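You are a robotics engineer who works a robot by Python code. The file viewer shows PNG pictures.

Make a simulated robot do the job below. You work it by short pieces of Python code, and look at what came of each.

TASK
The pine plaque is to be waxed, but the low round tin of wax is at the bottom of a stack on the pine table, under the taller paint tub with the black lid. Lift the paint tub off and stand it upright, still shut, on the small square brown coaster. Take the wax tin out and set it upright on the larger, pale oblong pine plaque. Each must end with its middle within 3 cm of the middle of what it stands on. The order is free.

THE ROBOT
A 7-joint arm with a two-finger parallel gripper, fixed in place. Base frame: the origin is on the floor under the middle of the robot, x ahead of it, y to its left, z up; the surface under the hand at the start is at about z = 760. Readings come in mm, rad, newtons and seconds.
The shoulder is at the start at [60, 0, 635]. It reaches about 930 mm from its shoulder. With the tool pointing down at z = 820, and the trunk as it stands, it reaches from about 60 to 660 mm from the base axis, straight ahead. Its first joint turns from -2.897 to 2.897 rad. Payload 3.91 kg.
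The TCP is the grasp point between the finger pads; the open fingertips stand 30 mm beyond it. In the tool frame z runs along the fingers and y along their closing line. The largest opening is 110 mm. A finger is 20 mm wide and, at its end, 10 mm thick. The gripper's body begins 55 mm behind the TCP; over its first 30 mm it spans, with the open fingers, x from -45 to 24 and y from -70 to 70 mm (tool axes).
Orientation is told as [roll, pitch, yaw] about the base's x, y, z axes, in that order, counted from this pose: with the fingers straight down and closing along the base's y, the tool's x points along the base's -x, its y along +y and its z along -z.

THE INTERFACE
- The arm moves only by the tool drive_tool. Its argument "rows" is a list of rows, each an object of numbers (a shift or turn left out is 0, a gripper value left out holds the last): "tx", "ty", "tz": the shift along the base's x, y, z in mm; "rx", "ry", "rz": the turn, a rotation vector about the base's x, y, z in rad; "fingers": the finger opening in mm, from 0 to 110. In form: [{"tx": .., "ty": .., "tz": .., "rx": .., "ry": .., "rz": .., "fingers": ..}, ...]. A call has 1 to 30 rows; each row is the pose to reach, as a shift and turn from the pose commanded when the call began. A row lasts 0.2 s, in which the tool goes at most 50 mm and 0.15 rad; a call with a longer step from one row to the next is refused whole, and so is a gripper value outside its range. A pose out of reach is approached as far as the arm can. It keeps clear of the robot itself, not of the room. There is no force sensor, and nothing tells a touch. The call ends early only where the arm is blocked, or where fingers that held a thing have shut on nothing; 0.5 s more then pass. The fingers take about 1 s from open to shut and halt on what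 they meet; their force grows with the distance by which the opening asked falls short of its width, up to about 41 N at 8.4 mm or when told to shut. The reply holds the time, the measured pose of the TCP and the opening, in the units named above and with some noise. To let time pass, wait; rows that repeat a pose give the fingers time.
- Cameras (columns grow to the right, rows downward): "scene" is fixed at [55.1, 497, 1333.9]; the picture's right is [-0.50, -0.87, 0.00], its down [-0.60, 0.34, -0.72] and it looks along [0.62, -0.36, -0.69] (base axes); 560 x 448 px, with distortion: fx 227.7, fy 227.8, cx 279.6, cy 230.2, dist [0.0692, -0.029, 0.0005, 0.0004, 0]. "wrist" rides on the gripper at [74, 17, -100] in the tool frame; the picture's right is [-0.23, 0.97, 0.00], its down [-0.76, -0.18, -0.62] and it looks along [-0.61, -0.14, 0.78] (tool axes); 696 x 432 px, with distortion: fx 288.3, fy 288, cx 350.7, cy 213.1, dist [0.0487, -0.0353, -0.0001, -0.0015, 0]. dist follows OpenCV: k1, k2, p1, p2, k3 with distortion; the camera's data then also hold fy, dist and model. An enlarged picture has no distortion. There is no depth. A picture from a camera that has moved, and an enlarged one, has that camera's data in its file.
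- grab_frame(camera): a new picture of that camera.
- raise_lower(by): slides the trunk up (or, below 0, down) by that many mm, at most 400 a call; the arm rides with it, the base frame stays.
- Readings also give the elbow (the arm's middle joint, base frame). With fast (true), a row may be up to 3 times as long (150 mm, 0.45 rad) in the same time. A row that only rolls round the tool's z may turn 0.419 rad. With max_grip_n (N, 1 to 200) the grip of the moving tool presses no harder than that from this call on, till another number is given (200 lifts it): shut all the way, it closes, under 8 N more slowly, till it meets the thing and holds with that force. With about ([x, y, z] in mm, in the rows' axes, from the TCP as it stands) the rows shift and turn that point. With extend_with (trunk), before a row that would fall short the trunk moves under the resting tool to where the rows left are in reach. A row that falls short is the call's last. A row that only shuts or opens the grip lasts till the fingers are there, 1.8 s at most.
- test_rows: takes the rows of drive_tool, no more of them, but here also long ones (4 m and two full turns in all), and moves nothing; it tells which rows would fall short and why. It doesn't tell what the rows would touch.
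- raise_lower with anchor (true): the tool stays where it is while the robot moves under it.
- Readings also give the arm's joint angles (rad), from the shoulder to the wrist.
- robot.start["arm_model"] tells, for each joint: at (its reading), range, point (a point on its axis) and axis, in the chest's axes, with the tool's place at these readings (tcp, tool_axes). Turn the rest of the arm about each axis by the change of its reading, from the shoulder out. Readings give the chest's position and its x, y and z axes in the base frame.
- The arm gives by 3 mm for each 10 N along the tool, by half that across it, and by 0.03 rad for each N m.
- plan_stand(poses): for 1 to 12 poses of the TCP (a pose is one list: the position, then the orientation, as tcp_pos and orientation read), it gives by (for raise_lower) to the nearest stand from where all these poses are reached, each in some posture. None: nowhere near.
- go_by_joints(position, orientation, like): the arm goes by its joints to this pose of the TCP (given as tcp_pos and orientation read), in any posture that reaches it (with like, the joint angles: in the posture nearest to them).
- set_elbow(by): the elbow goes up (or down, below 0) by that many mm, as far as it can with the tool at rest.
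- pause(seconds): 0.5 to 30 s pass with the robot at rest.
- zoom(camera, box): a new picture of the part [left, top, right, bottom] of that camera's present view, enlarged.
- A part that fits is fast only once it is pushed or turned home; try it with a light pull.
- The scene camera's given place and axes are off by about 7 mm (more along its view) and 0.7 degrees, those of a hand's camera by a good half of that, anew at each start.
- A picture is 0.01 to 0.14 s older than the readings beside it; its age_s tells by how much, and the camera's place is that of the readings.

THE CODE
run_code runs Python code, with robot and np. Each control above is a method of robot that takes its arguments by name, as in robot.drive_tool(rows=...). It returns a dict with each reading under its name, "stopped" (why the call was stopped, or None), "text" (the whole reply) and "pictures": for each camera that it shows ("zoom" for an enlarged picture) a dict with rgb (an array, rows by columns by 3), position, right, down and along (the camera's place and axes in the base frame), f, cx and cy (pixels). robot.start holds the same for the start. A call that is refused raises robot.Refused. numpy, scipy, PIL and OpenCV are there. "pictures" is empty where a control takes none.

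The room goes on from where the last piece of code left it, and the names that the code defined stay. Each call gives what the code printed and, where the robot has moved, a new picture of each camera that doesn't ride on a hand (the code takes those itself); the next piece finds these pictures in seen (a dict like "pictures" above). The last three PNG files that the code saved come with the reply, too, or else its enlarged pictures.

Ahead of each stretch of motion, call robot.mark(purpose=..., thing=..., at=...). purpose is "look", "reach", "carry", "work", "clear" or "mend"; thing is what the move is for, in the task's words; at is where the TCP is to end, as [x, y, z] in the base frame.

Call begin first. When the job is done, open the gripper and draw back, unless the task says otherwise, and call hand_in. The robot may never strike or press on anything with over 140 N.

Request:
begin()

```text
The code runs in /workdir/runs/start0.
time_s: 0.0
tcp_pos: [403.4, 50.1, 973.3]
orientation: [0.002, 0.002, 0.0]
width: 110.0
joint angles: [-0.021, 0.016, 0.122, 1.15, -0.002, 1.976, 0.143]
elbow: [105.2, 5.5, 1011.6]
trunk travel left (down, up): [-190.0, 0.0]
chest position: [1.9, -0.5, 635.2]
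chest axes: [[1.0, 0.0004, -0.0011], [-0.0004, 1.0, -0.0013], [0.0011, 0.0013, 1.0]]
at 0 s; pictures: scene
```

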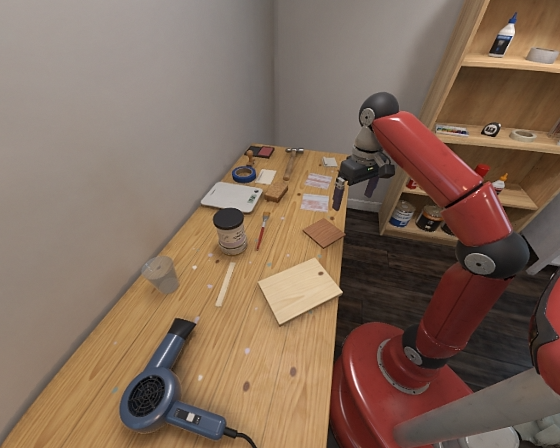

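```python
from PIL import Image
print({k:v for k,v in robot.start.items() if k not in('pictures',)})
z1=robot.zoom(camera="scene",box=[195,190,275,270]); 
z2=robot.zoom(camera="scene",box=[245,205,365,335])
w=robot.grab_frame(camera="wrist")
for n,r in (('z1',z1),('z2',z2),('w',w)):
    for k,p in r['pictures'].items():
        print(n,k,{a:b for a,b in p.items() if a!='rgb'},p['rgb'].shape)
        Image.fromarray(p['rgb']).save(n+'.png')
```

```text
{'stopped': None, 'text': 'time_s: 0.0\ntcp_pos: [403.4, 50.1, 973.3]\norientation: [0.002, 0.002, 0.0]\nwidth: 110.0\njoint angles: [-0.021, 0.016, 0.122, 1.15, -0.002, 1.976, 0.143]\nelbow: [105.2, 5.5, 1011.6]\ntrunk travel left (down, up): [-190.0, 0.0]\nchest position: [1.9, -0.5, 635.2]\nchest axes: [[1.0, 0.0004, -0.0011], [-0.0004, 1.0, -0.0013], [0.0011, 0.0013, 1.0]]', 'time_s': 0.0, 'tcp_pos': [403.4, 50.1, 973.3], 'orientation': [0.002, 0.002, 0.0], 'width': 110.0, 'joint angles': [-0.021, 0.016, 0.122, 1.15, -0.002, 1.976, 0.143], 'elbow': [105.2, 5.5, 1011.6], 'trunk travel left (down, up)': [-190.0, 0.0], 'chest position': [1.9, -0.5, 635.2], 'chest axes': [[1.0, 0.0004, -0.0011], [-0.0004, 1.0, -0.0013], [0.0011, 0.0013, 1.0]], 'arm_model': {'at': [-0.02094, 0.01518, 0.12287, 1.1507, -0.00122, 1.97554, 0.14259], 'range': [[-2.86234, 2.86234], [-1.46608, 2.05949], [-2.56563, 2.56563], [0.03491, 2.56563], [-2.86234, 2.86234], [-2.00713, 2.00713], [-3.00197, 3.00197]], 'point': [[59.5, -0.6, -167.2], [59.3, -0.8, 0.3], [60.9, -0.9, 112.6], [102.2, 4.2, 374.1], [187.9, 16.4, 452.8], [401.6, 47.1, 545.6], [401.7, 47.2, 475.6]], 'axis': [[0.0011, 0.0013, -1.0], [-0.0209, 0.9998, 0.0013], [0.0141, -0.001, 0.9999], [-0.1432, 0.9897, 0.003], [0.9093, 0.1304, 0.3952], [-0.1428, 0.9898, 0.0019], [0.0012, 0.0021, -1.0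]], 'slides': [False, False, False, False, False, False, False], 'tcp': [401.9, 47.5, 340.6], 'tool_axes': [[-1.0, -0.0007, -0.0012], [-0.0007, 1.0, 0.0021], [0.0012, 0.0021, -1.0]]}}
z1 zoom {'position': array([  55.1,  497. , 1333.9]), 'right': array([-0.4972, -0.8677,  0.    ]), 'down': array([-0.602 ,  0.3449, -0.7202]), 'along': array([ 0.6249, -0.358 , -0.6938]), 'f': 1271.8, 'cx': 527.0, 'cy': 223.8, 'age_s': 0.033} (445, 560, 3)
z2 zoom {'position': array([  55.1,  497. , 1333.9]), 'right': array([-0.4972, -0.8677,  0.    ]), 'down': array([-0.602 ,  0.3449, -0.7202]), 'along': array([ 0.6249, -0.358 , -0.6938]), 'f': 790.0, 'cx': 193.0, 'cy': 87.1, 'age_s': 0.033} (445, 560, 3)
w wrist {'position': array([ 330.7,   67.3, 1075.9]), 'right': array([ 0.2246,  0.9745, -0.0011]), 'down': array([ 0.762 , -0.1749,  0.6234]), 'along': array([ 0.6073, -0.1408, -0.7819]), 'f': 288.3, 'cx': 350.7, 'cy': 213.1, 'fy': 288.0, 'dist': array([ 0.0487, -0.0353, -0.0001, -0.0015,  0.    ]), 'model': 'radial', 'age_s': 0.028} (432, 696, 3)
at 0 s; pictures: z1.png, z2.png, w.png
```

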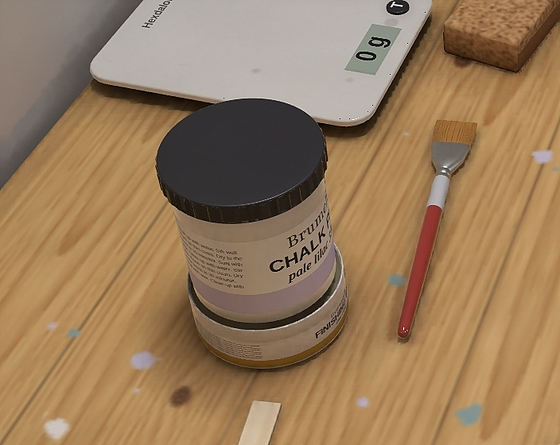

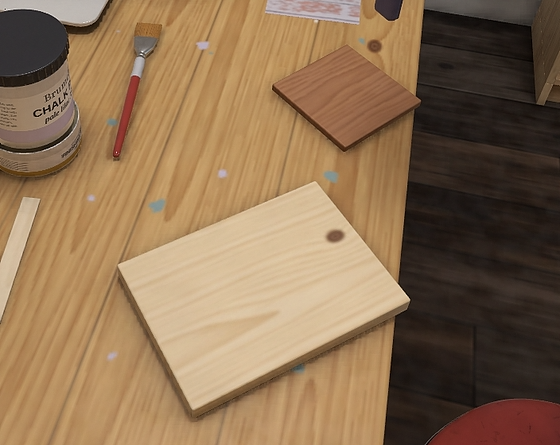

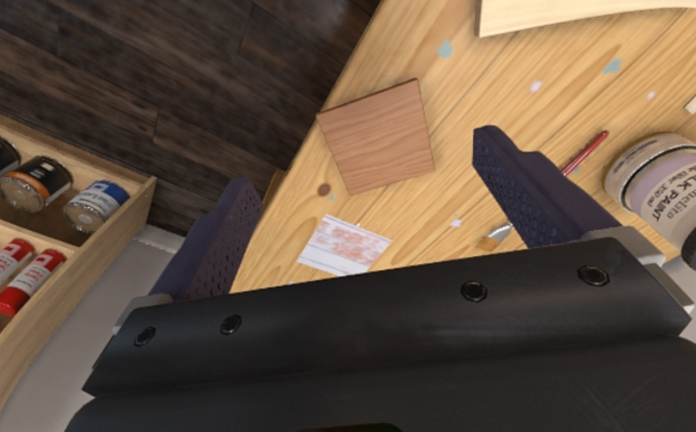

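```python
import cv2
def ray(p,u,v):
    if 'dist' in p and p['dist'] is not None:
        K=np.array([[p['f'],0,p['cx']],[0,p.get('fy',p['f']),p['cy']],[0,0,1]])
        x,y=cv2.undistortPoints(np.array([[[u,v]]],float),K,np.array(p['dist'],float))[0,0]
    else:
        x,y=(u-p['cx'])/p['f'],(v-p['cy'])/p['f']
    d=np.array(p['along'])+x*np.array(p['right'])+y*np.array(p['down'])
    return np.array(p['position'],float),d/np.linalg.norm(d)
def onz(p,u,v,z):
    o,d=ray(p,u,v); return o+d*(z-o[2])/d[2]
def proj(p,P):
    P=np.atleast_2d(P)-np.array(p['position'])
    c=np.stack([P@p['right'],P@p['down'],P@p['along']],1)
    K=np.array([[p['f'],0,p['cx']],[0,p.get('fy',p['f']),p['cy']],[0,0,1]])
    d=np.array(p['dist'],float) if p.get('dist') is not None else np.zeros(5)
    return cv2.projectPoints(c,np.zeros(3),np.zeros(3),K,d)[0][:,0]
def tri(*a):
    A=np.zeros((3,3));b=np.zeros(3);R=[]
    for p,u,v in a:
        o,d=ray(p,u,v);M=np.eye(3)-np.outer(d,d);A+=M;b+=M@o;R.append((o,M))
    X=np.linalg.solve(A,b)
    return X.round(1),[round(float(np.linalg.norm(M@(X-o))),1) for o,M in R]
def zm(cam,box,name,s=1.5):
    p=robot.zoom(camera=cam,box=box)['pictures']['zoom']
    Image.fromarray(p['rgb']).save(name+'.png'); return p
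Z1=z1['pictures']['zoom'];Z2=z2['pictures']['zoom'];W0=w['pictures']['wrist']
Z3=zm('scene',[295,205,355,260],'z3')
W1=zm('wrist',[295,65,455,205],'w1')
W2=zm('wrist',[576,110,696,280],'w2')
for p in (Z3,W1,W2): print(p['rgb'].shape,p['f'],p['cx'],p['cy'])
for uv in [(316,181),(410,300),(192,409),(118,265)]: print(onz(Z2,*uv,775))
for uv in [(348,45),(420,100),(344,147),(272,88)]: print(onz(Z2,*uv,766))
```

```text
(445, 560, 3) 1847.8 -86.2 203.8
(434, 696, 3) 902.7 272.2 459.5
(434, 696, 3) 724.3 -373.8 263.6
[396.38576813 172.80323708 775.        ]
[260.36533558 180.12806836 775.        ]
[270.35508487 374.51249982 775.        ]
[405.42431083 367.74807325 775.        ]
[539.8274611   23.36706516 766.        ]
[435.17300047  12.70068972 766.        ]
[422.53172161 119.33951385 766.        ]
[524.78848768 133.69118845 766.        ]
at 0 s; pictures: z3.png, w1.png, w2.png
```

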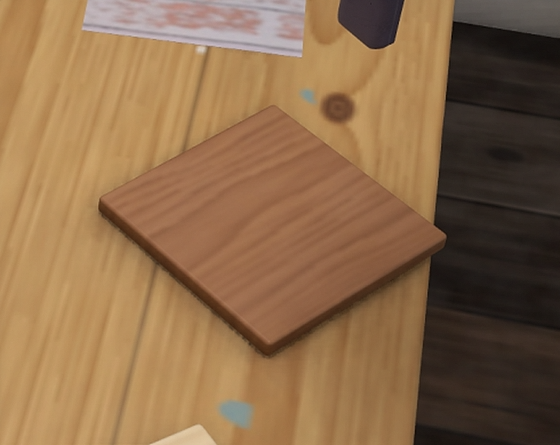

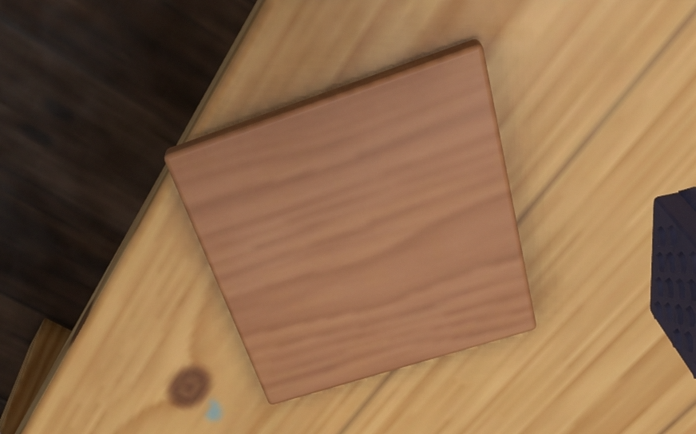

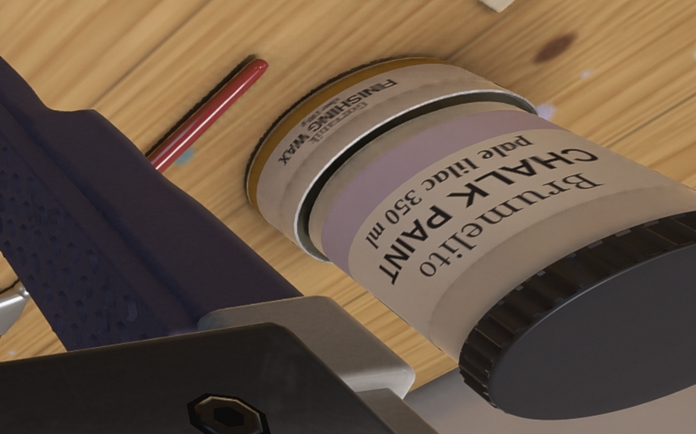

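```python
for a,b in [((274,104),(271,404)),((446,236),(165,155)),((267,347),(482,44)),((98,201),(535,328)),((338,107),(189,386)),((307,96),(214,411))]:
    print(tri((Z3,*a),(W1,*b)))
print('knot',tri((Z1,181,396),(W2,556,47)))
print('brush end',tri((Z1,403,338),(W2,264,63)))
print('teal',tri((Z2,331,176),(W0,445,48)), tri((Z2,157,205),(W0,612,67)),tri((Z2,222,173),(W0,535.5,87)))
print('plaque corner',tri((Z2,316,181),(W0,479,37)))
Z4=zm('scene',[205,203,259,259],'z4'); print(Z4['f'],Z4['cx'],Z4['cy'])
Image.fromarray(Z4['rgb']).resize((1120,890),Image.LANCZOS).save('z4.png')
Image.fromarray(W2['rgb']).resize((1392,868),Image.LANCZOS).save('w2.png')
```

```text
(array([548.7,  16.3, 757. ]), [0.1, 0.1])
(array([437.1,   5. , 757.4]), [2.6, 2.6])
(array([422.9, 116.8, 761. ]), [1.4, 1.4])
(array([533.4, 128.1, 759.8]), [0.6, 0.6])
(array([539.7, -18.3, 746.1]), [1.0, 1.0])
(array([555.4, -11.5, 744.8]), [0.5, 0.5])
knot (array([546. , 442.7, 762.4]), [0.5, 0.5])
brush end (array([521.7, 315.1, 765.2]), [1.8, 1.8])
teal (array([403.2, 145.4, 756.2]), [2.5, 2.5]) (array([454.4, 305.5, 759.3]), [0.5, 0.5]) (array([458.3, 234.2, 758. ]), [0.4, 0.4])
plaque corner (array([396.7, 170.9, 772.2]), [1.3, 1.3])
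1814.4 656.9 216.3
at 0 s; pictures: z4.png, w2.png
```

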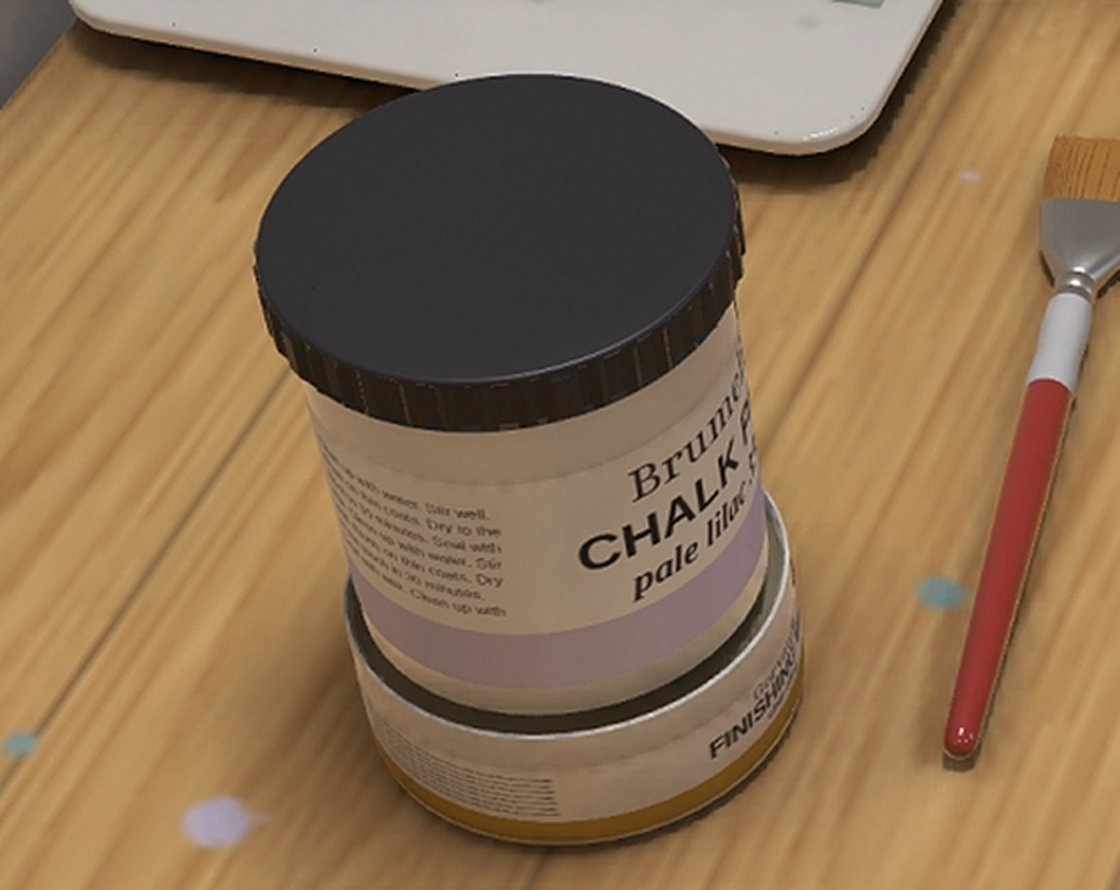

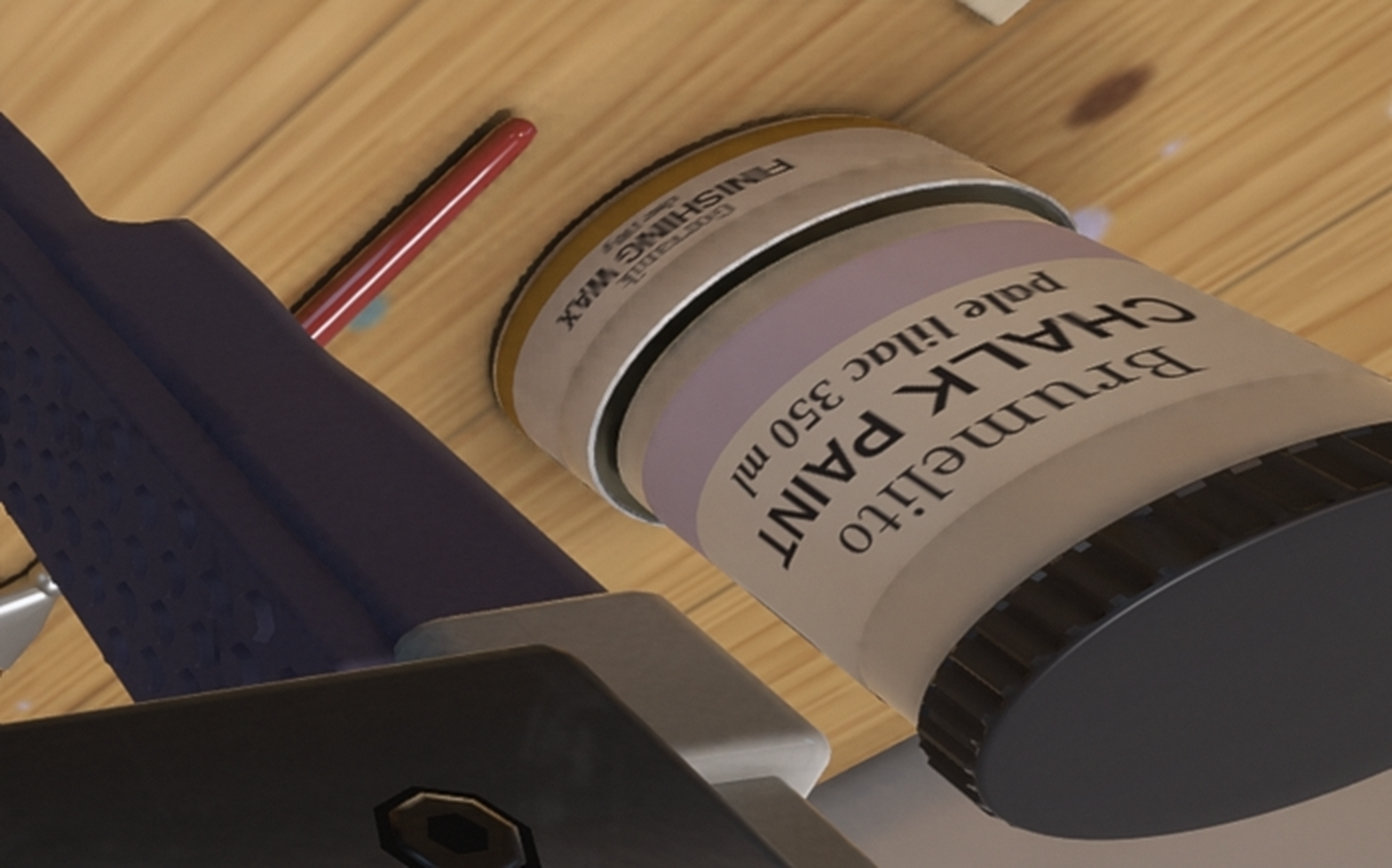

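```python
from scipy.optimize import least_squares
from scipy.spatial.transform import Rotation as Rot
def adj(p,e):
    q=dict(p);R=Rot.from_rotvec(e[3:]).as_matrix()
    q['position']=np.array(p['position'])+e[:3]
    for k in('right','down','along'): q[k]=R@np.array(p[k])
    return q
# (scene pic,uv, wrist pic,uv, level)
M=[(Z3,(274,104),W1,(271,404),1),(Z3,(446,236),W1,(165,155),1),(Z3,(267,347),W1,(482,44),1),(Z3,(98,201),W1,(535,328),1),
(Z3,(338,107),W1,(189,386),0),(Z3,(307,96),W1,(214,411),0),(Z1,(181,396),W2,(556,47),0),(Z2,(331,176),W0,(445,48),0),(Z2,(157,205),W0,(612,67),0),(Z2,(222,173),W0,(535.5,87),0),(Z2,(91,198),W0,(651,95),0)]
h=lambda L:[((u+.5)/2-.5,(v+.5)/2-.5) for u,v in L]
lidS=h([(258,250),(275,190),(330,135),(420,88),(530,73),(630,90),(705,135),(736,200),(715,270),(650,330),(560,370),(460,382),(360,366),(285,320)])
lidW=h([(1385,490),(1290,517),(1190,562),(1090,625),(1020,690),(985,760),(1000,812),(1060,835),(1130,838),(1250,818),(1385,770)])
rimS=h([(347,600),(365,660),(420,708),(480,730),(550,735),(630,720),(710,680),(770,620),(789,560),(775,510)])
rimW=h([(1070,222),(1030,190),(960,181),(880,197),(800,228),(720,278),(650,340),(600,420),(592,470),(620,510)])
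botS=h([(385,770),(440,820),(500,841),(560,845),(640,830),(720,792),(780,735),(802,690)])
botW=h([(900,122),(830,113),(760,125),(680,158),(600,210),(540,275),(500,345),(497,395)])
def circ(p,pts,c,z,r):
    out=[]
    t=np.linspace(0,2*np.pi,721);C=proj(p,np.stack([c[0]+r*np.cos(t),c[1]+r*np.sin(t),z+0*t],1))
    for q in pts:
        q=np.array(q);i=np.argmin(((C[:-1]-q)**2).sum(1));d=C[i+1]-C[i];d/=np.linalg.norm(d);e=q-C[i]
        out.append((d[0]*e[1]-d[1]*e[0])/p['f'])
    return np.array(out)
def res(x):
    es,ew=x[:6],x[6:12];zt,zc=x[12:14];r=[]
    r+=list(es[:3]/5)+list(es[3:]/.008)+list(ew[:3]/2.5)+list(ew[3:]/.005)+[(zt-760)/4]
    for ps,a,pw,b,l in M:
        z=[zt,zc][l]; r+=list((onz(adj(ps,es),*a,z)-onz(adj(pw,ew),*b,z))[:2]/1.0)
    S,W=adj(Z4,es),adj(W2,ew)
    for c,z,rad,a,b in((x[14:16],x[16],x[17],lidS,lidW),(x[18:20],x[20],x[21],rimS,rimW),(x[18:20],zt,x[22],botS,botW)):
        r+=list(circ(S,a,c,z,rad)/.0012)+list(circ(W,b,c,z,rad)/.0025)
    return np.array(r)
x0=np.r_[np.zeros(12),760,767,555,375,875,42,555,375,795,45,45]
s=least_squares(res,x0,x_scale=np.r_[[1,1,1,.002,.002,.002]*2,np.ones(11)],diff_step=None)
np.set_printoptions(suppress=True,precision=4)
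print(s.x,s.cost);print(s.fun.round(1));print(np.sqrt(np.diag(np.linalg.inv(s.jac.T@s.jac))))
X=s.x;es=X[:6];ew=X[6:12]
co=np.array([onz(adj(m[0],es),*m[1],X[13]) for m in M[:4]]);print(co,co.mean(0))
print(tri((adj(Z2,es),316,181),(adj(W0,ew),479,37)))
```

```text
[ -2.4931  -1.996    4.8646  -0.0053   0.005   -0.0019   0.6235   0.4992
  -2.4623  -0.0036   0.0069  -0.0009 763.1899 769.7945 575.4921 367.05
 893.3419  44.1682 576.481  367.2548 797.6432  44.7895  44.7838] 26.066959068718045
[-0.5 -0.4  1.  -0.7  0.6 -0.2  0.2  0.2 -1.  -0.7  1.4 -0.2  0.8  0.2
 -1.3  0.8 -0.4 -0.8  0.1 -1.6  1.   0.9 -0.1  0.1  1.   0.2  1.4  1.4
  0.3 -0.1  1.2 -0.6  0.3 -0.5  1.3 -0.2  0.2 -0.   0.7  0.2 -0.3 -0.3
  0.2  0.2  0.1  0.3 -0.  -0.1  0.  -1.4  0.3  0.7  0.7  0.3 -0.8 -0.1
 -0.1  0.2  0.3 -0.3 -0.9 -0.7 -0.5 -0.1  0.   0.   0.1  0.9  1.3  0.4
 -0.8  0.1  0.5  0.1  0.1 -0.5 -0.6 -0.5  0.8  0.5  0.8  0.3 -0.  -0.5
 -1.1 -1.   0.1  1.2  2.3  0.6 -0.  -0.8 -1.1 -2.1 -1.1  0.3]
[3.6303 3.8076 3.5524 0.0028 0.0042 0.0042 2.3476 2.3651 2.0444 0.0031
 0.0036 0.0042 2.9685 3.027  3.5604 3.1048 2.3939 0.4283 3.7354 3.1488
 2.8205 0.4344 0.5056]
[[535.9507  16.8023 769.7945]
 [428.9096   5.8194 769.7945]
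 [415.9719 113.8264 769.7945]
 [522.0928 125.8159 769.7945]] [475.7313  65.566  769.7945]
(array([391.8, 166.3, 778.3]), [0.3, 0.3])
at 0 s; pictures: none, as the robot has not moved
```

```python
S=adj(Z4,es);W=adj(W2,ew);c=np.array([576,367.1])
def sil(p,u,v,c):
    o,d=ray(p,u,v);t=((c-o[:2])@d[:2])/(d[:2]@d[:2]);P=o+t*d;return round(np.linalg.norm(P[:2]-c),1),round(P[2],1)
for q in h([(305,395),(330,500),(360,605),(738,315),(752,420),(766,550)]): print(sil(S,*q,c))
for q in h([(700,555),(860,680),(1130,258),(1370,372)]): print('w',sil(W,*q,c))
pl=np.array([onz(adj(Z2,es),*uv,778) for uv in [(316,181),(410,300),(192,409),(118,265)]]);print(pl,pl.mean(0))
# finger outline in tool frame
tcp=np.array(w['tcp_pos']) if 'tcp_pos' in w else np.array(robot.start['tcp_pos'])
for uv in [(474,130),(473,163),(500,205),(528,245),(500,150),(540,190),(585,237)]:
    o,d=ray(W0,*uv);t=(tcp[1]+55-o[1])/d[1];print(uv,o+t*d-tcp)
for uv in [(248,180),(262,205),(230,290),(185,298),(215,230)]:
    o,d=ray(W0,*uv);t=(tcp[1]-55-o[1])/d[1];print(uv,o+t*d-tcp)
def Rl(yaw,lean): return Rot.from_euler('z',yaw,degrees=True)*Rot.from_euler('y',-lean,degrees=True)
p0=np.array(robot.start['tcp_pos'])
def row(P,R,p0,R0=Rot.identity(),f=None):
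    d=np.array(P)-p0;rv=(R*R0.inv()).as_rotvec()
    r=dict(tx=float(d[0]),ty=float(d[1]),tz=float(d[2]),rx=float(rv[0]),ry=float(rv[1]),rz=float(rv[2]))
    if f is not None:r['fingers']=float(f)
    return r
for lean in (0,20,35,50,60):
    print(lean,robot.test_rows(rows=[row([520,325,930],Rl(35,lean),p0),row([570,363,858],Rl(35,lean),p0),row([570,363,900],Rl(35,lean),p0),row([470,65,880],Rl(10,lean),p0),row([470,65,830],Rl(10,lean),p0)])['text'])
for lean in (0,10,15,20,25):
    print(lean,robot.test_rows(rows=[row([550,350,860],Rl(35,lean),p0),row([571,364,798],Rl(35,lean),p0),row([571,364,850],Rl(35,lean),p0),row([325,267,850],Rl(40,lean),p0),row([325,267,812],Rl(40,lean),p0)])['text'])
zm('scene',[315,130,415,220],'g');zm('wrist',[440,100,696,320],'g2');
```

```text
(np.float64(41.7), np.float64(861.6))
(np.float64(42.0), np.float64(833.4))
(np.float64(41.4), np.float64(803.1))
(np.float64(41.8), np.float64(861.7))
(np.float64(41.7), np.float64(833.3))
(np.float64(40.8), np.float64(795.9))
w (np.float64(42.2), np.float64(819.2))
w (np.float64(41.5), np.float64(859.9))
w (np.float64(41.2), np.float64(819.3))
w (np.float64(41.0), np.float64(860.1))
[[391.6685 166.0754 778.    ]
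 [255.428  173.3173 778.    ]
 [265.4132 368.8126 778.    ]
 [400.428  361.9257 778.    ]] [328.2344 267.5328 778.    ]
(474, 130) [-15.9039  55.      -9.9584]
(473, 163) [-0.8507 55.     -9.5119]
(500, 205) [ 0.0094 55.     19.6936]
(528, 245) [-0.4703 55.     40.2469]
(500, 150) [-19.6547  55.      15.2555]
(540, 190) [-20.9138  55.      40.4077]
(585, 237) [-21.4322  55.      58.458 ]
(248, 180) [ -4.2812 -55.     -29.6957]
(262, 205) [ 13.3459 -55.     -30.3094]
(230, 290) [ 14.8396 -55.      27.1567]
(185, 298) [ -4.4836 -55.      44.2289]
(215, 230) [ -7.378  -55.      13.6154]
0 would fall short: row 1, 2, 3, 4 (row 1: joint 6 at its end (1 is at the shoulder); short by 108.0 mm and 0.227 rad; another posture of the arm reaches the last pose; with extend_with the robot looks for a place from which the rows are in reach)
20 every row is in reach
35 every row is in reach
50 every row is in reach
60 every row is in reach
0 would fall short: row 1, 2, 3 (row 1: joint 6 at its end (1 is at the shoulder); short by 39.0 mm and 0.07 rad; another posture of the arm reaches the last pose; with extend_with the robot looks for a place from which the rows are in reach)
10 every row is in reach
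15 every row is in reach
20 every row is in reach
25 every row is in reach
at 0 s; pictures: scene, g.png, g2.png
```

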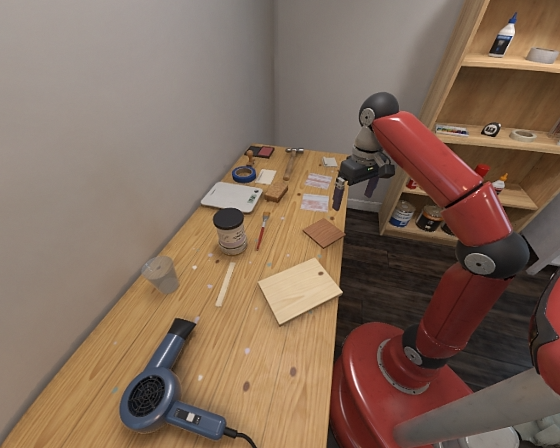

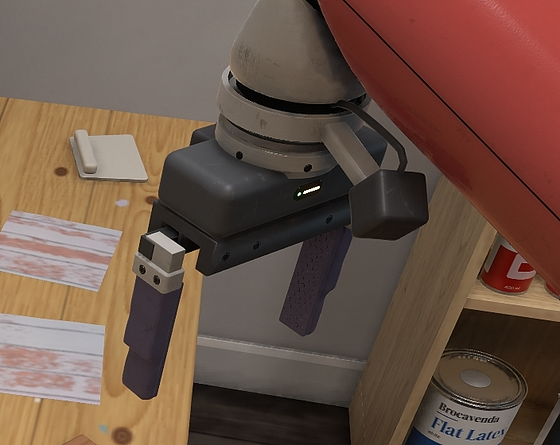

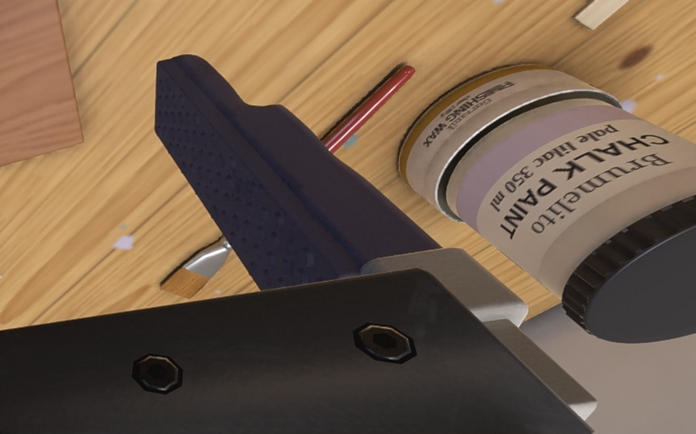

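```python
for i in range(4):
    g=robot.grab_frame(camera='wrist');print(g['text'][:200].replace('\n',' | '),g['pictures']['wrist']['position'])
cmdP=np.array(robot.start['tcp_pos'],float);cmdYL=np.array([0.,0.])
def tdir(yaw,lean): return Rl(yaw,lean).apply([0,0,-1])
def bez(pts,t):
    pts=[np.array(p,float) for p in pts]
    while len(pts)>1: pts=[a*(1-t)+b*t for a,b in zip(pts[:-1],pts[1:])]
    return pts[0]
def ss(t): t=np.clip(t,0,1);return t*t*(3-2*t)
def plan(ctrl,yl,n,turn=(0,1),f=None):
    pts=[cmdP]+list(ctrl);T=np.linspace(0,1,400);C=np.array([bez(pts,t) for t in T])
    L=np.r_[0,np.cumsum(np.linalg.norm(np.diff(C,axis=0),axis=1))];L/=L[-1]
    rows=[];poses=[]
    for i in range(1,n+1):
        s_=ss(i/n);P=bez(pts,np.interp(s_,L,T));k=np.clip((s_-turn[0])/(turn[1]-turn[0]),0,1)
        a=cmdYL+(np.array(yl)-cmdYL)*k
        rows.append(row(P,Rl(*a),cmdP,Rl(*cmdYL),f));poses.append(np.r_[P,a])
    return rows,np.array(poses)
def go(pl,**kw):
    global cmdP,cmdYL
    rows,poses=pl;r=robot.drive_tool(rows=rows,**kw)
    cmdP=poses[-1,:3].copy();cmdYL=poses[-1,3:].copy();print(r['stopped'],'| cmd',cmdP,cmdYL);print(r['text']);return r
d=tdir(35,60);G=np.array([576,367,850])-14*d;pre=G-85*d
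P1=plan([pre-95*d,pre],(35,60),14);print(P1[1].round(1));print(robot.test_rows(rows=P1[0])['text'])
```

```text
taken [ 330.7   67.3 1075.9]
taken [ 330.7   67.3 1075.9]
taken [ 330.7   67.3 1075.9]
taken [ 330.7   67.3 1075.9]
[[404.1  54.4 972.8   0.5   0.9]
 [406.1  66.6 971.3   1.9   3.3]
 [409.4  85.1 968.8   4.1   7.1]
 [413.9 108.8 965.5   6.9  11.9]
 [419.8 136.2 961.1  10.2  17.5]
 [427.  165.8 955.8  13.8  23.6]
 [435.8 196.2 949.5  17.5  30. ]
 [446.  225.9 942.1  21.2  36.4]
 [457.5 253.4 933.8  24.8  42.5]
 [470.1 277.1 924.8  28.1  48.1]
 [482.9 295.7 915.7  30.9  52.9]
 [494.4 308.4 907.5  33.1  56.7]
 [502.7 315.5 901.7  34.5  59.1]
 [505.8 317.8 899.5  35.   60. ]]
every row is in reach
at 0 s; pictures: scene
```

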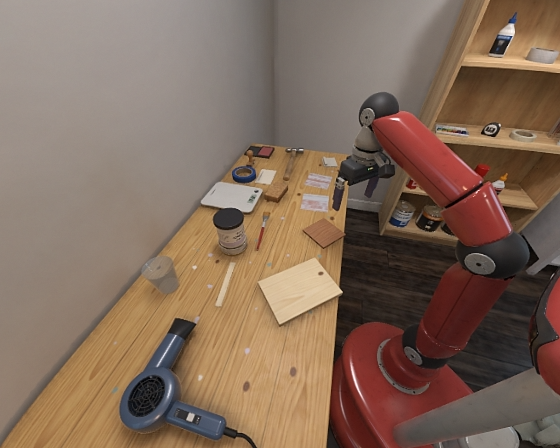

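```python
robot.mark(purpose="reach",thing="paint tub with the black lid",at=[float(v) for v in G])
r=go(P1)
Wa=robot.grab_frame(camera='wrist')['pictures']['wrist'];print(Wa['position'])
def overlay(p,circs,name,k=2):
    im=cv2.resize(p['rgb'],None,fx=k,fy=k,interpolation=cv2.INTER_CUBIC);t=np.linspace(0,2*np.pi,60)
    for (x,y,z,r_) in circs:
        for u,v in proj(p,np.stack([x+r_*np.cos(t),y+r_*np.sin(t),z+0*t],1)):
            if abs(u)<5000 and abs(v)<5000: cv2.circle(im,(int(round((u+.5)*k-.5)),int(round((v+.5)*k-.5))),1,(0,255,0),-1)
    Image.fromarray(im).save(name+'.png')
overlay(Wa,[(576,367,893.3,44.2),(576,367,797.6,44.8),(576,367,763.2,44.8)],'wa')
```

```text
None | cmd [505.7688 317.8236 899.5   ] [35. 60.]
time_s: 4.0
tcp_pos: [505.4, 317.3, 899.9]
orientation: [-0.001, -1.045, 0.606]
width: 110.0
joint angles: [-0.271, -0.051, 0.335, 1.747, 0.028, 0.396, -0.01]
elbow: [69.3, 18.2, 1011.2]
joints allow a turn about the tool's z of: [3.665, -2.967]
trunk travel left (down, up): [-190.0, 0.0]
chest position: [1.8, 0.0, 635.2]
chest axes: [[1.0, 0.0, -0.0009], [0.0, 1.0, -0.0021], [0.0009, 0.0021, 1.0]]
[394.  260.6 888. ]
at 4 s; pictures: scene, wa.png
```

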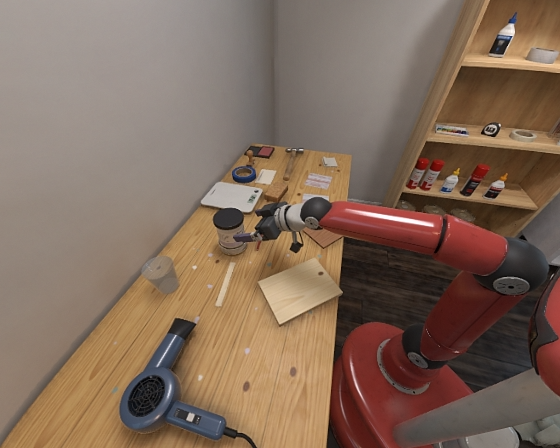

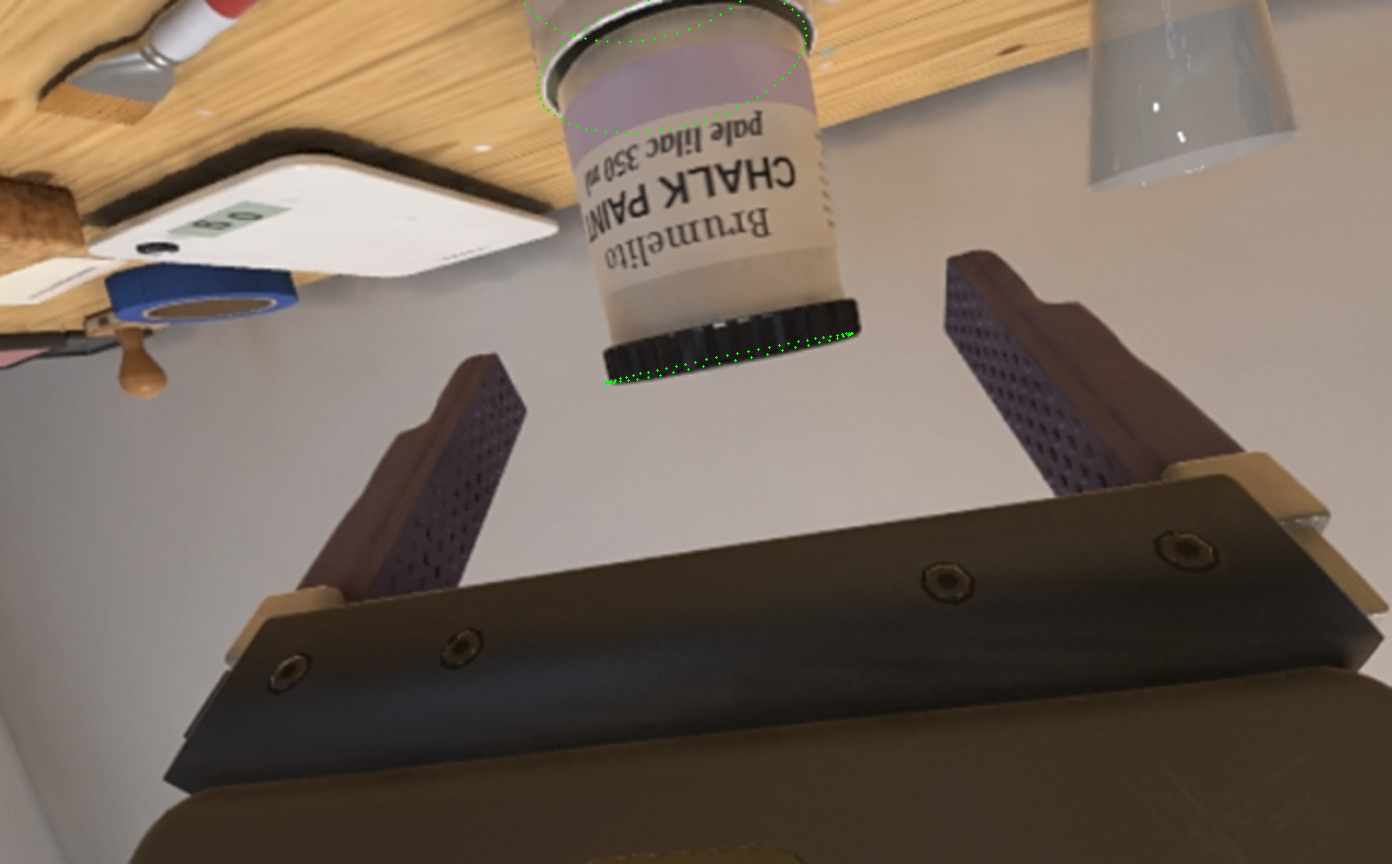

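```python
T0=np.diag([-1.,1,-1])
def toolR(r): return Rot.from_euler('xyz',r['orientation']).as_matrix()@T0
Rt=toolR(r);Pt=np.array(r['tcp_pos']);ra=r
print('cam in tool',Rt.T@(Wa['position']-Pt),Rt.T@Wa['along'])
def intool(p,uv,ax,val):
    o,dd=ray(p,*uv);o=Rt.T@(o-Pt);dd=Rt.T@dd;return o+dd*(val-o[ax])/dd[ax]
for uv in h([(497,357),(526,408),(947,262),(946,328)]): print(intool(Wa,uv,2,30))
for uv in h([(289,672),(461,648),(948,582),(1186,550)]): print('screw',intool(Wa,uv,0,24))
for q in h([(567,135),(611,340),(812,100),(843,295),(604,355),(859,310),(542,80),(816,35)]): print(sil(Wa,*q,c))
Zg=zm('scene',[205,190,315,270],'zg')
Sg=adj(Zg,es);im=cv2.resize(Zg['rgb'],None,fx=2,fy=2,interpolation=cv2.INTER_CUBIC)
for q in [(x,y,30) for x in(-10,10) for y in(-65,-55,55,65)]:
    u,v=proj(Sg,Pt+Rt@np.array(q))[0];cv2.circle(im,(int(2*u+1),int(2*v+1)),2,(0,255,0),-1)
Image.fromarray(im).save('zg.png')
```

```text
cam in tool [  72.4576   16.7469 -101.1726] [-0.6074 -0.1401  0.7819]
[  5.7598 -53.9475  30.    ]
[-11.554  -53.4984  30.    ]
[ 5.7126 60.7258 30.    ]
[-12.3108  61.0821  30.    ]
screw [ 24.     -40.0458 -68.1376]
screw [ 24.     -20.0174 -68.2019]
screw [ 24.      28.7514 -68.3405]
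screw [ 24.      48.6503 -68.29  ]
(np.float64(38.8), np.float64(810.8))
(np.float64(39.4), np.float64(879.1))
(np.float64(43.3), np.float64(817.8))
(np.float64(43.4), np.float64(880.1))
(np.float64(42.9), np.float64(883.8))
(np.float64(47.7), np.float64(886.1))
(np.float64(42.8), np.float64(793.6))
(np.float64(47.6), np.float64(800.2))
at 4 s; pictures: zg.png
```

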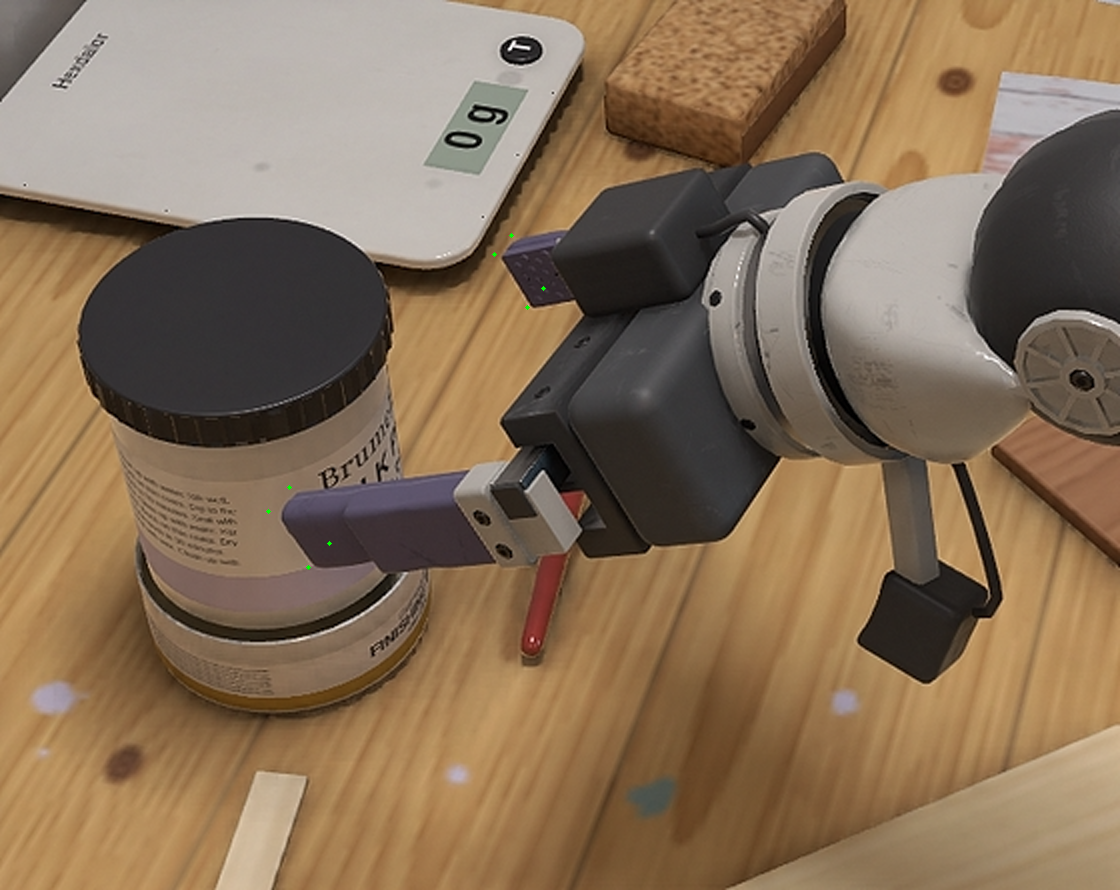

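```python
Cc=np.array([577.6,366.5,848.]);G=Cc-14*d
robot.mark(purpose="reach",thing="paint tub with the black lid",at=[float(v) for v in G])
rows,poses=plan([G],(35,60),7)
rows.append(dict(rows[-1],fingers=0))
r=go((rows,poses),max_grip_n=30)
Wb=robot.grab_frame(camera='wrist')['pictures']['wrist'];rb=r
overlay(Wb,[],'wb')
Zg=zm('scene',[200,190,290,262],'zg')
```

```text
None | cmd [567.6683 359.5458 855.    ] [35. 60.]
time_s: 6.8
tcp_pos: [568.8, 358.3, 856.2]
orientation: [0.0, -1.042, 0.614]
width: 82.6
joint angles: [-0.321, 0.166, 0.335, 1.63, -0.201, 0.314, 0.166]
elbow: [148.1, 41.8, 999.9]
joints allow a turn about the tool's z of: [3.84, -3.84]
trunk travel left (down, up): [-190.0, 0.0]
chest position: [0.2, 1.9, 634.6]
chest axes: [[1.0, 0.0, -0.0014], [0.0, 1.0, -0.0023], [0.0014, 0.0023, 1.0]]
at 7 s; pictures: scene, wb.png, zg.png
```

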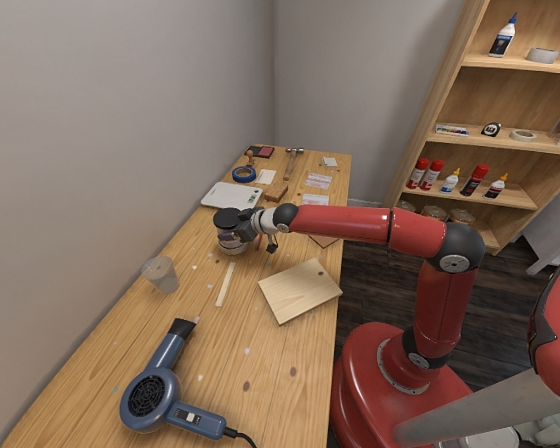

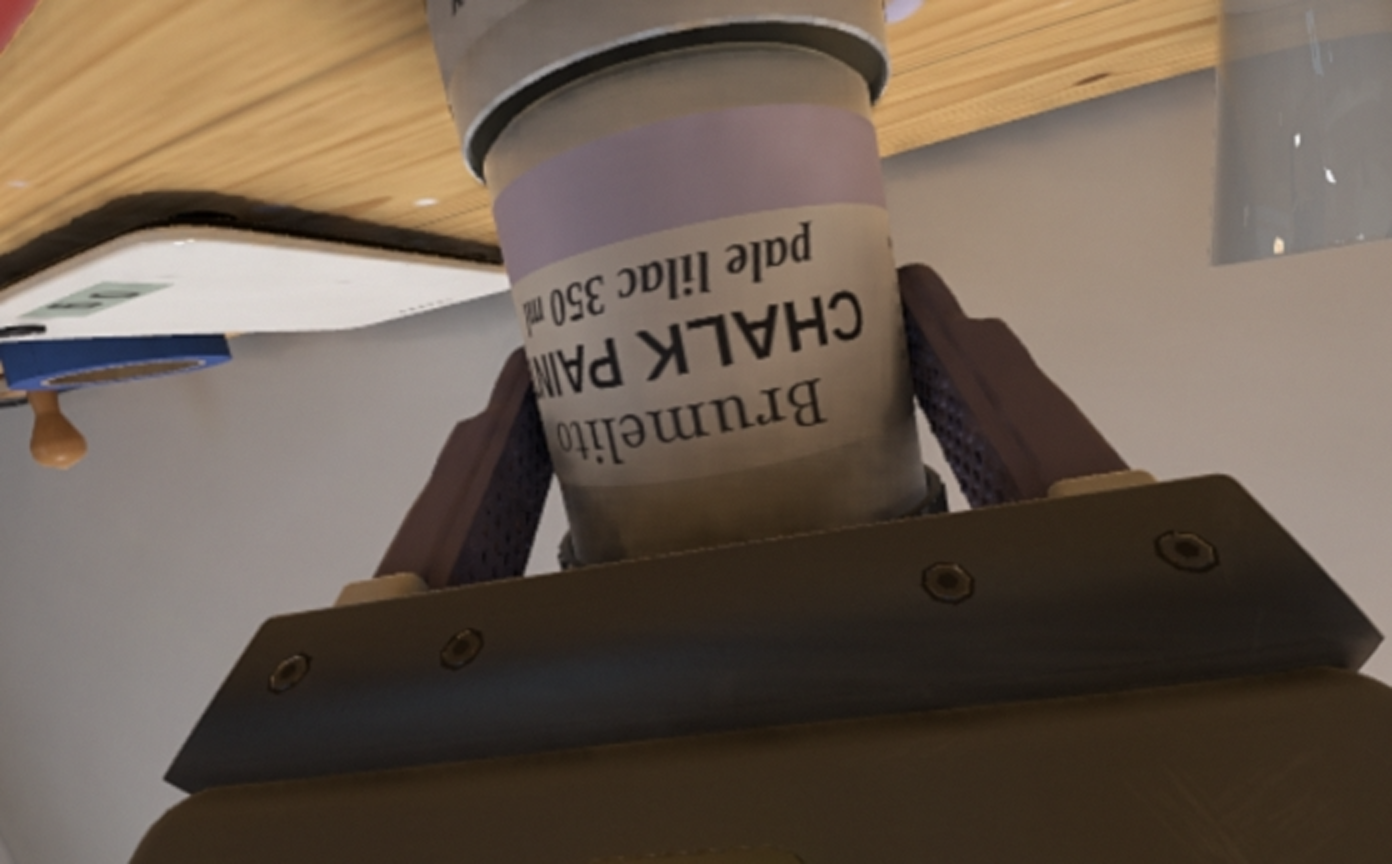

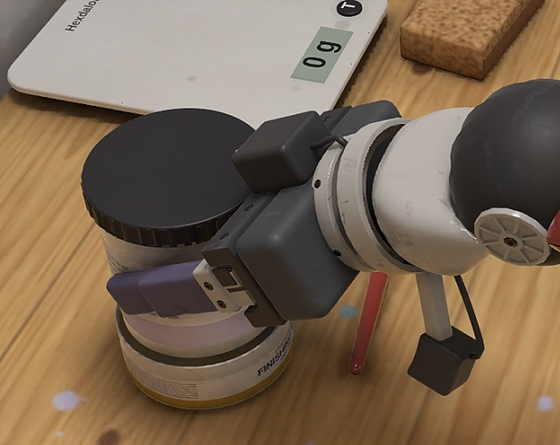

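```python
d2=tdir(12,60);F=np.array([477,65.5,848-26.5])-14*d2
up=np.array([0,0,1.])
P2=plan([G+45*up,G+75*up,F+95*up,F+60*up,F+14*up],(12,60),20,turn=(.08,.9));print(P2[1].round(1))
t=robot.test_rows(rows=P2[0])['text'];print(t)
if 'every row' in t:
    robot.mark(purpose="carry",thing="paint tub with the black lid",at=[float(v) for v in F])
    r=go(P2);rc=r
    Wc=robot.grab_frame(camera='wrist')['pictures']['wrist']
    overlay(Wc,[],'wc')
    Zc=zm('scene',[290,185,365,255],'zc')
    Zt=zm('scene',[210,222,256,260],'zt')
```

```text
[[567.7 359.5 857.7  35.   60. ]
 [567.6 359.2 865.5  35.   60. ]
 [566.6 356.4 877.4  35.   60. ]
 [563.2 346.5 889.6  34.3  60. ]
 [557.5 330.1 898.6  32.9  60. ]
 [550.4 309.7 904.7  31.2  60. ]
 [542.5 286.7 908.7  29.3  60. ]
 [533.9 261.9 911.1  27.4  60. ]
 [524.9 235.9 912.   25.3  60. ]
 [515.8 209.4 911.7  23.2  60. ]
 [506.6 182.9 910.   21.1  60. ]
 [497.7 157.  907.1  19.1  60. ]
 [489.2 132.5 902.8  17.1  60. ]
 [481.3 109.8 896.8  15.3  60. ]
 [474.5  90.  888.8  13.6  60. ]
 [469.2  74.6 878.1  12.1  60. ]
 [466.1  65.8 865.   12.   60. ]
 [465.2  63.3 853.   12.   60. ]
 [465.1  63.  845.2  12.   60. ]
 [465.1  63.  842.5  12.   60. ]]
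every row is in reach
None | cmd [465.1406  62.9792 842.5   ] [12. 60.]
time_s: 11.2
tcp_pos: [463.8, 61.4, 843.9]
orientation: [-0.004, -1.045, 0.215]
width: 82.6
joint angles: [-0.208, -0.408, -0.075, 2.222, 0.166, 0.288, -0.222]
elbow: [-50.4, -25.6, 992.4]
joints allow a turn about the tool's z of: [2.443, -4.014]
trunk travel left (down, up): [-190.0, 0.0]
chest position: [0.7, 1.7, 634.6]
chest axes: [[1.0, 0.0, -0.0004], [0.0, 1.0, -0.0012], [0.0004, 0.0012, 1.0]]
at 11 s; pictures: scene, wc.png, zc.png, zt.png
```

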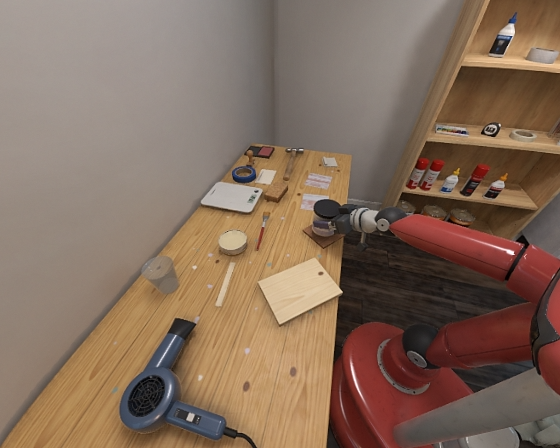

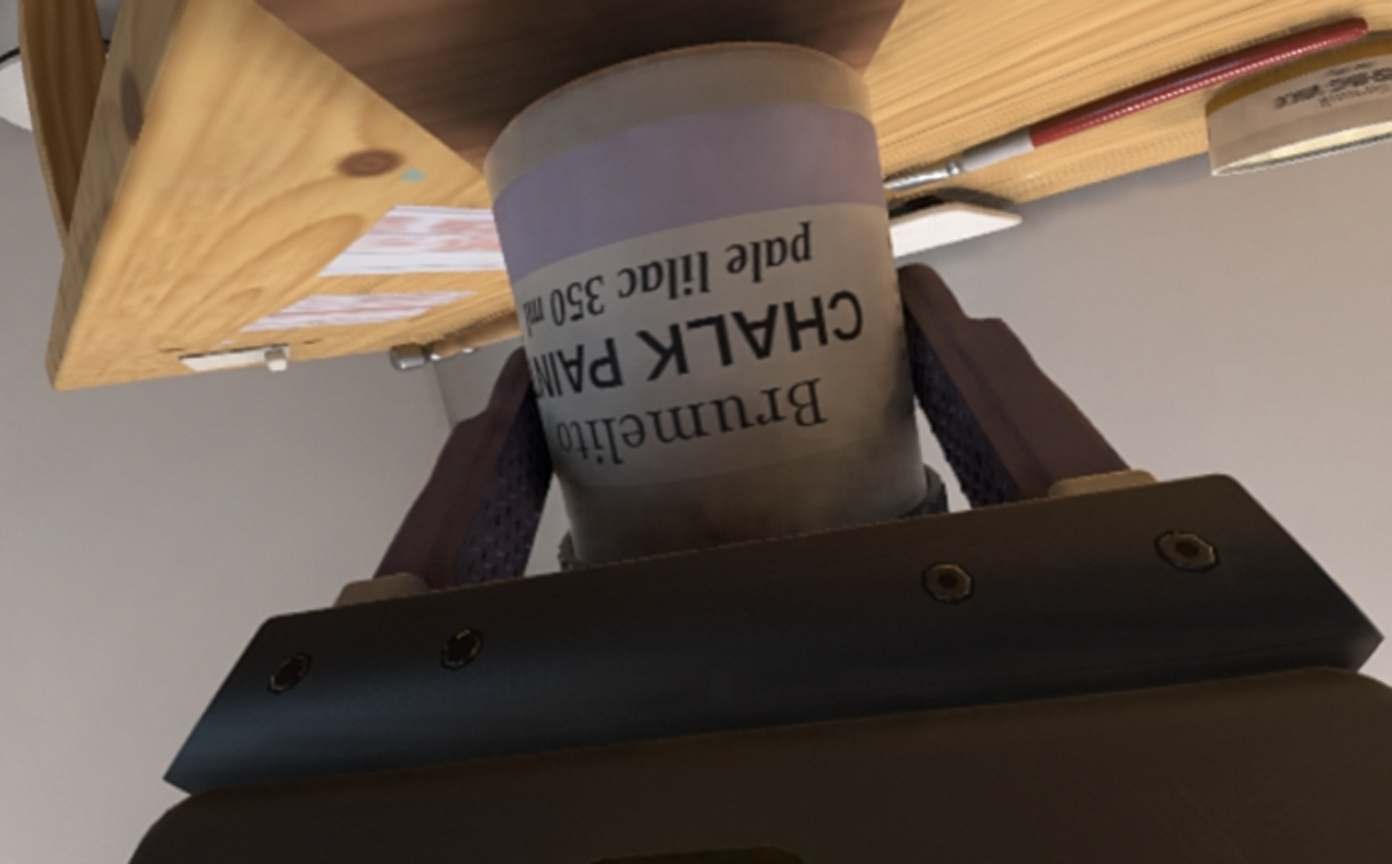

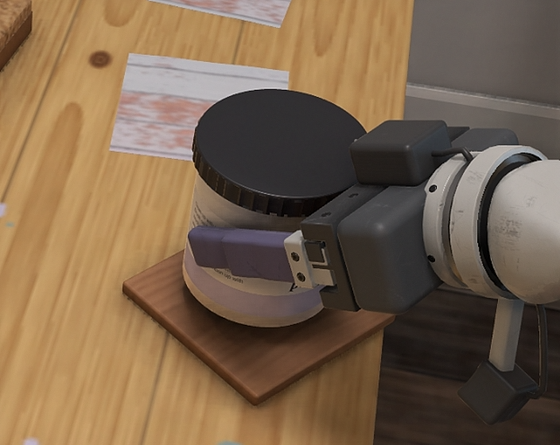

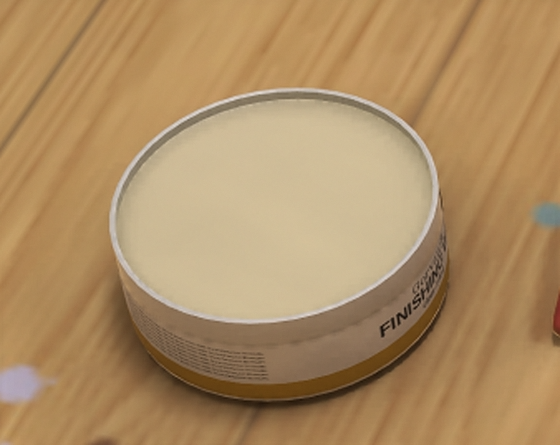

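```python
Zc=zm('scene',[300,195,350,252],'zc')
Sc=adj(Zc,es);cc=np.array(rc['tcp_pos'])+14*d2
dz=rc['tcp_pos'][2]-rb['tcp_pos'][2]
overlay(Sc,[(cc[0],cc[1],893.3+dz,44.2),(cc[0],cc[1],794+dz,41.3)],'zc')
St=adj(Zt,es);overlay(St,[(576.5,367.3,797.6,44.8),(576.5,367.3,794,43.3),(576.5,367.3,763.2,44.8)],'zt')
print('knot',tri((W1,189,386),(Wc,*h([(371,162)])[0])),'teal',tri((W1,214,411),(Wc,*h([(413,175)])[0])))
bw=h([(487,155),(505,122),(545,92),(600,66),(670,48),(740,41),(800,47),(845,64)])
s2=least_squares(lambda x:circ(Wc,bw,x[:2],x[2],41.0)/.002,[cc[0],cc[1],782]);print(s2.x,s2.fun.round(1),cc)
```

```text
knot (array([529.3, -15.6, 760.3]), [0.9, 0.9]) teal (array([543.8,  -8.9, 760.7]), [1.2, 1.2])
[480.4914  67.2443 784.8094] [ 0.4 -1.1 -0.3  1.3  0.8  0.  -1.7  0.6] [475.6594  63.9208 836.9   ]
at 11 s; pictures: zc.png, zt.png
```

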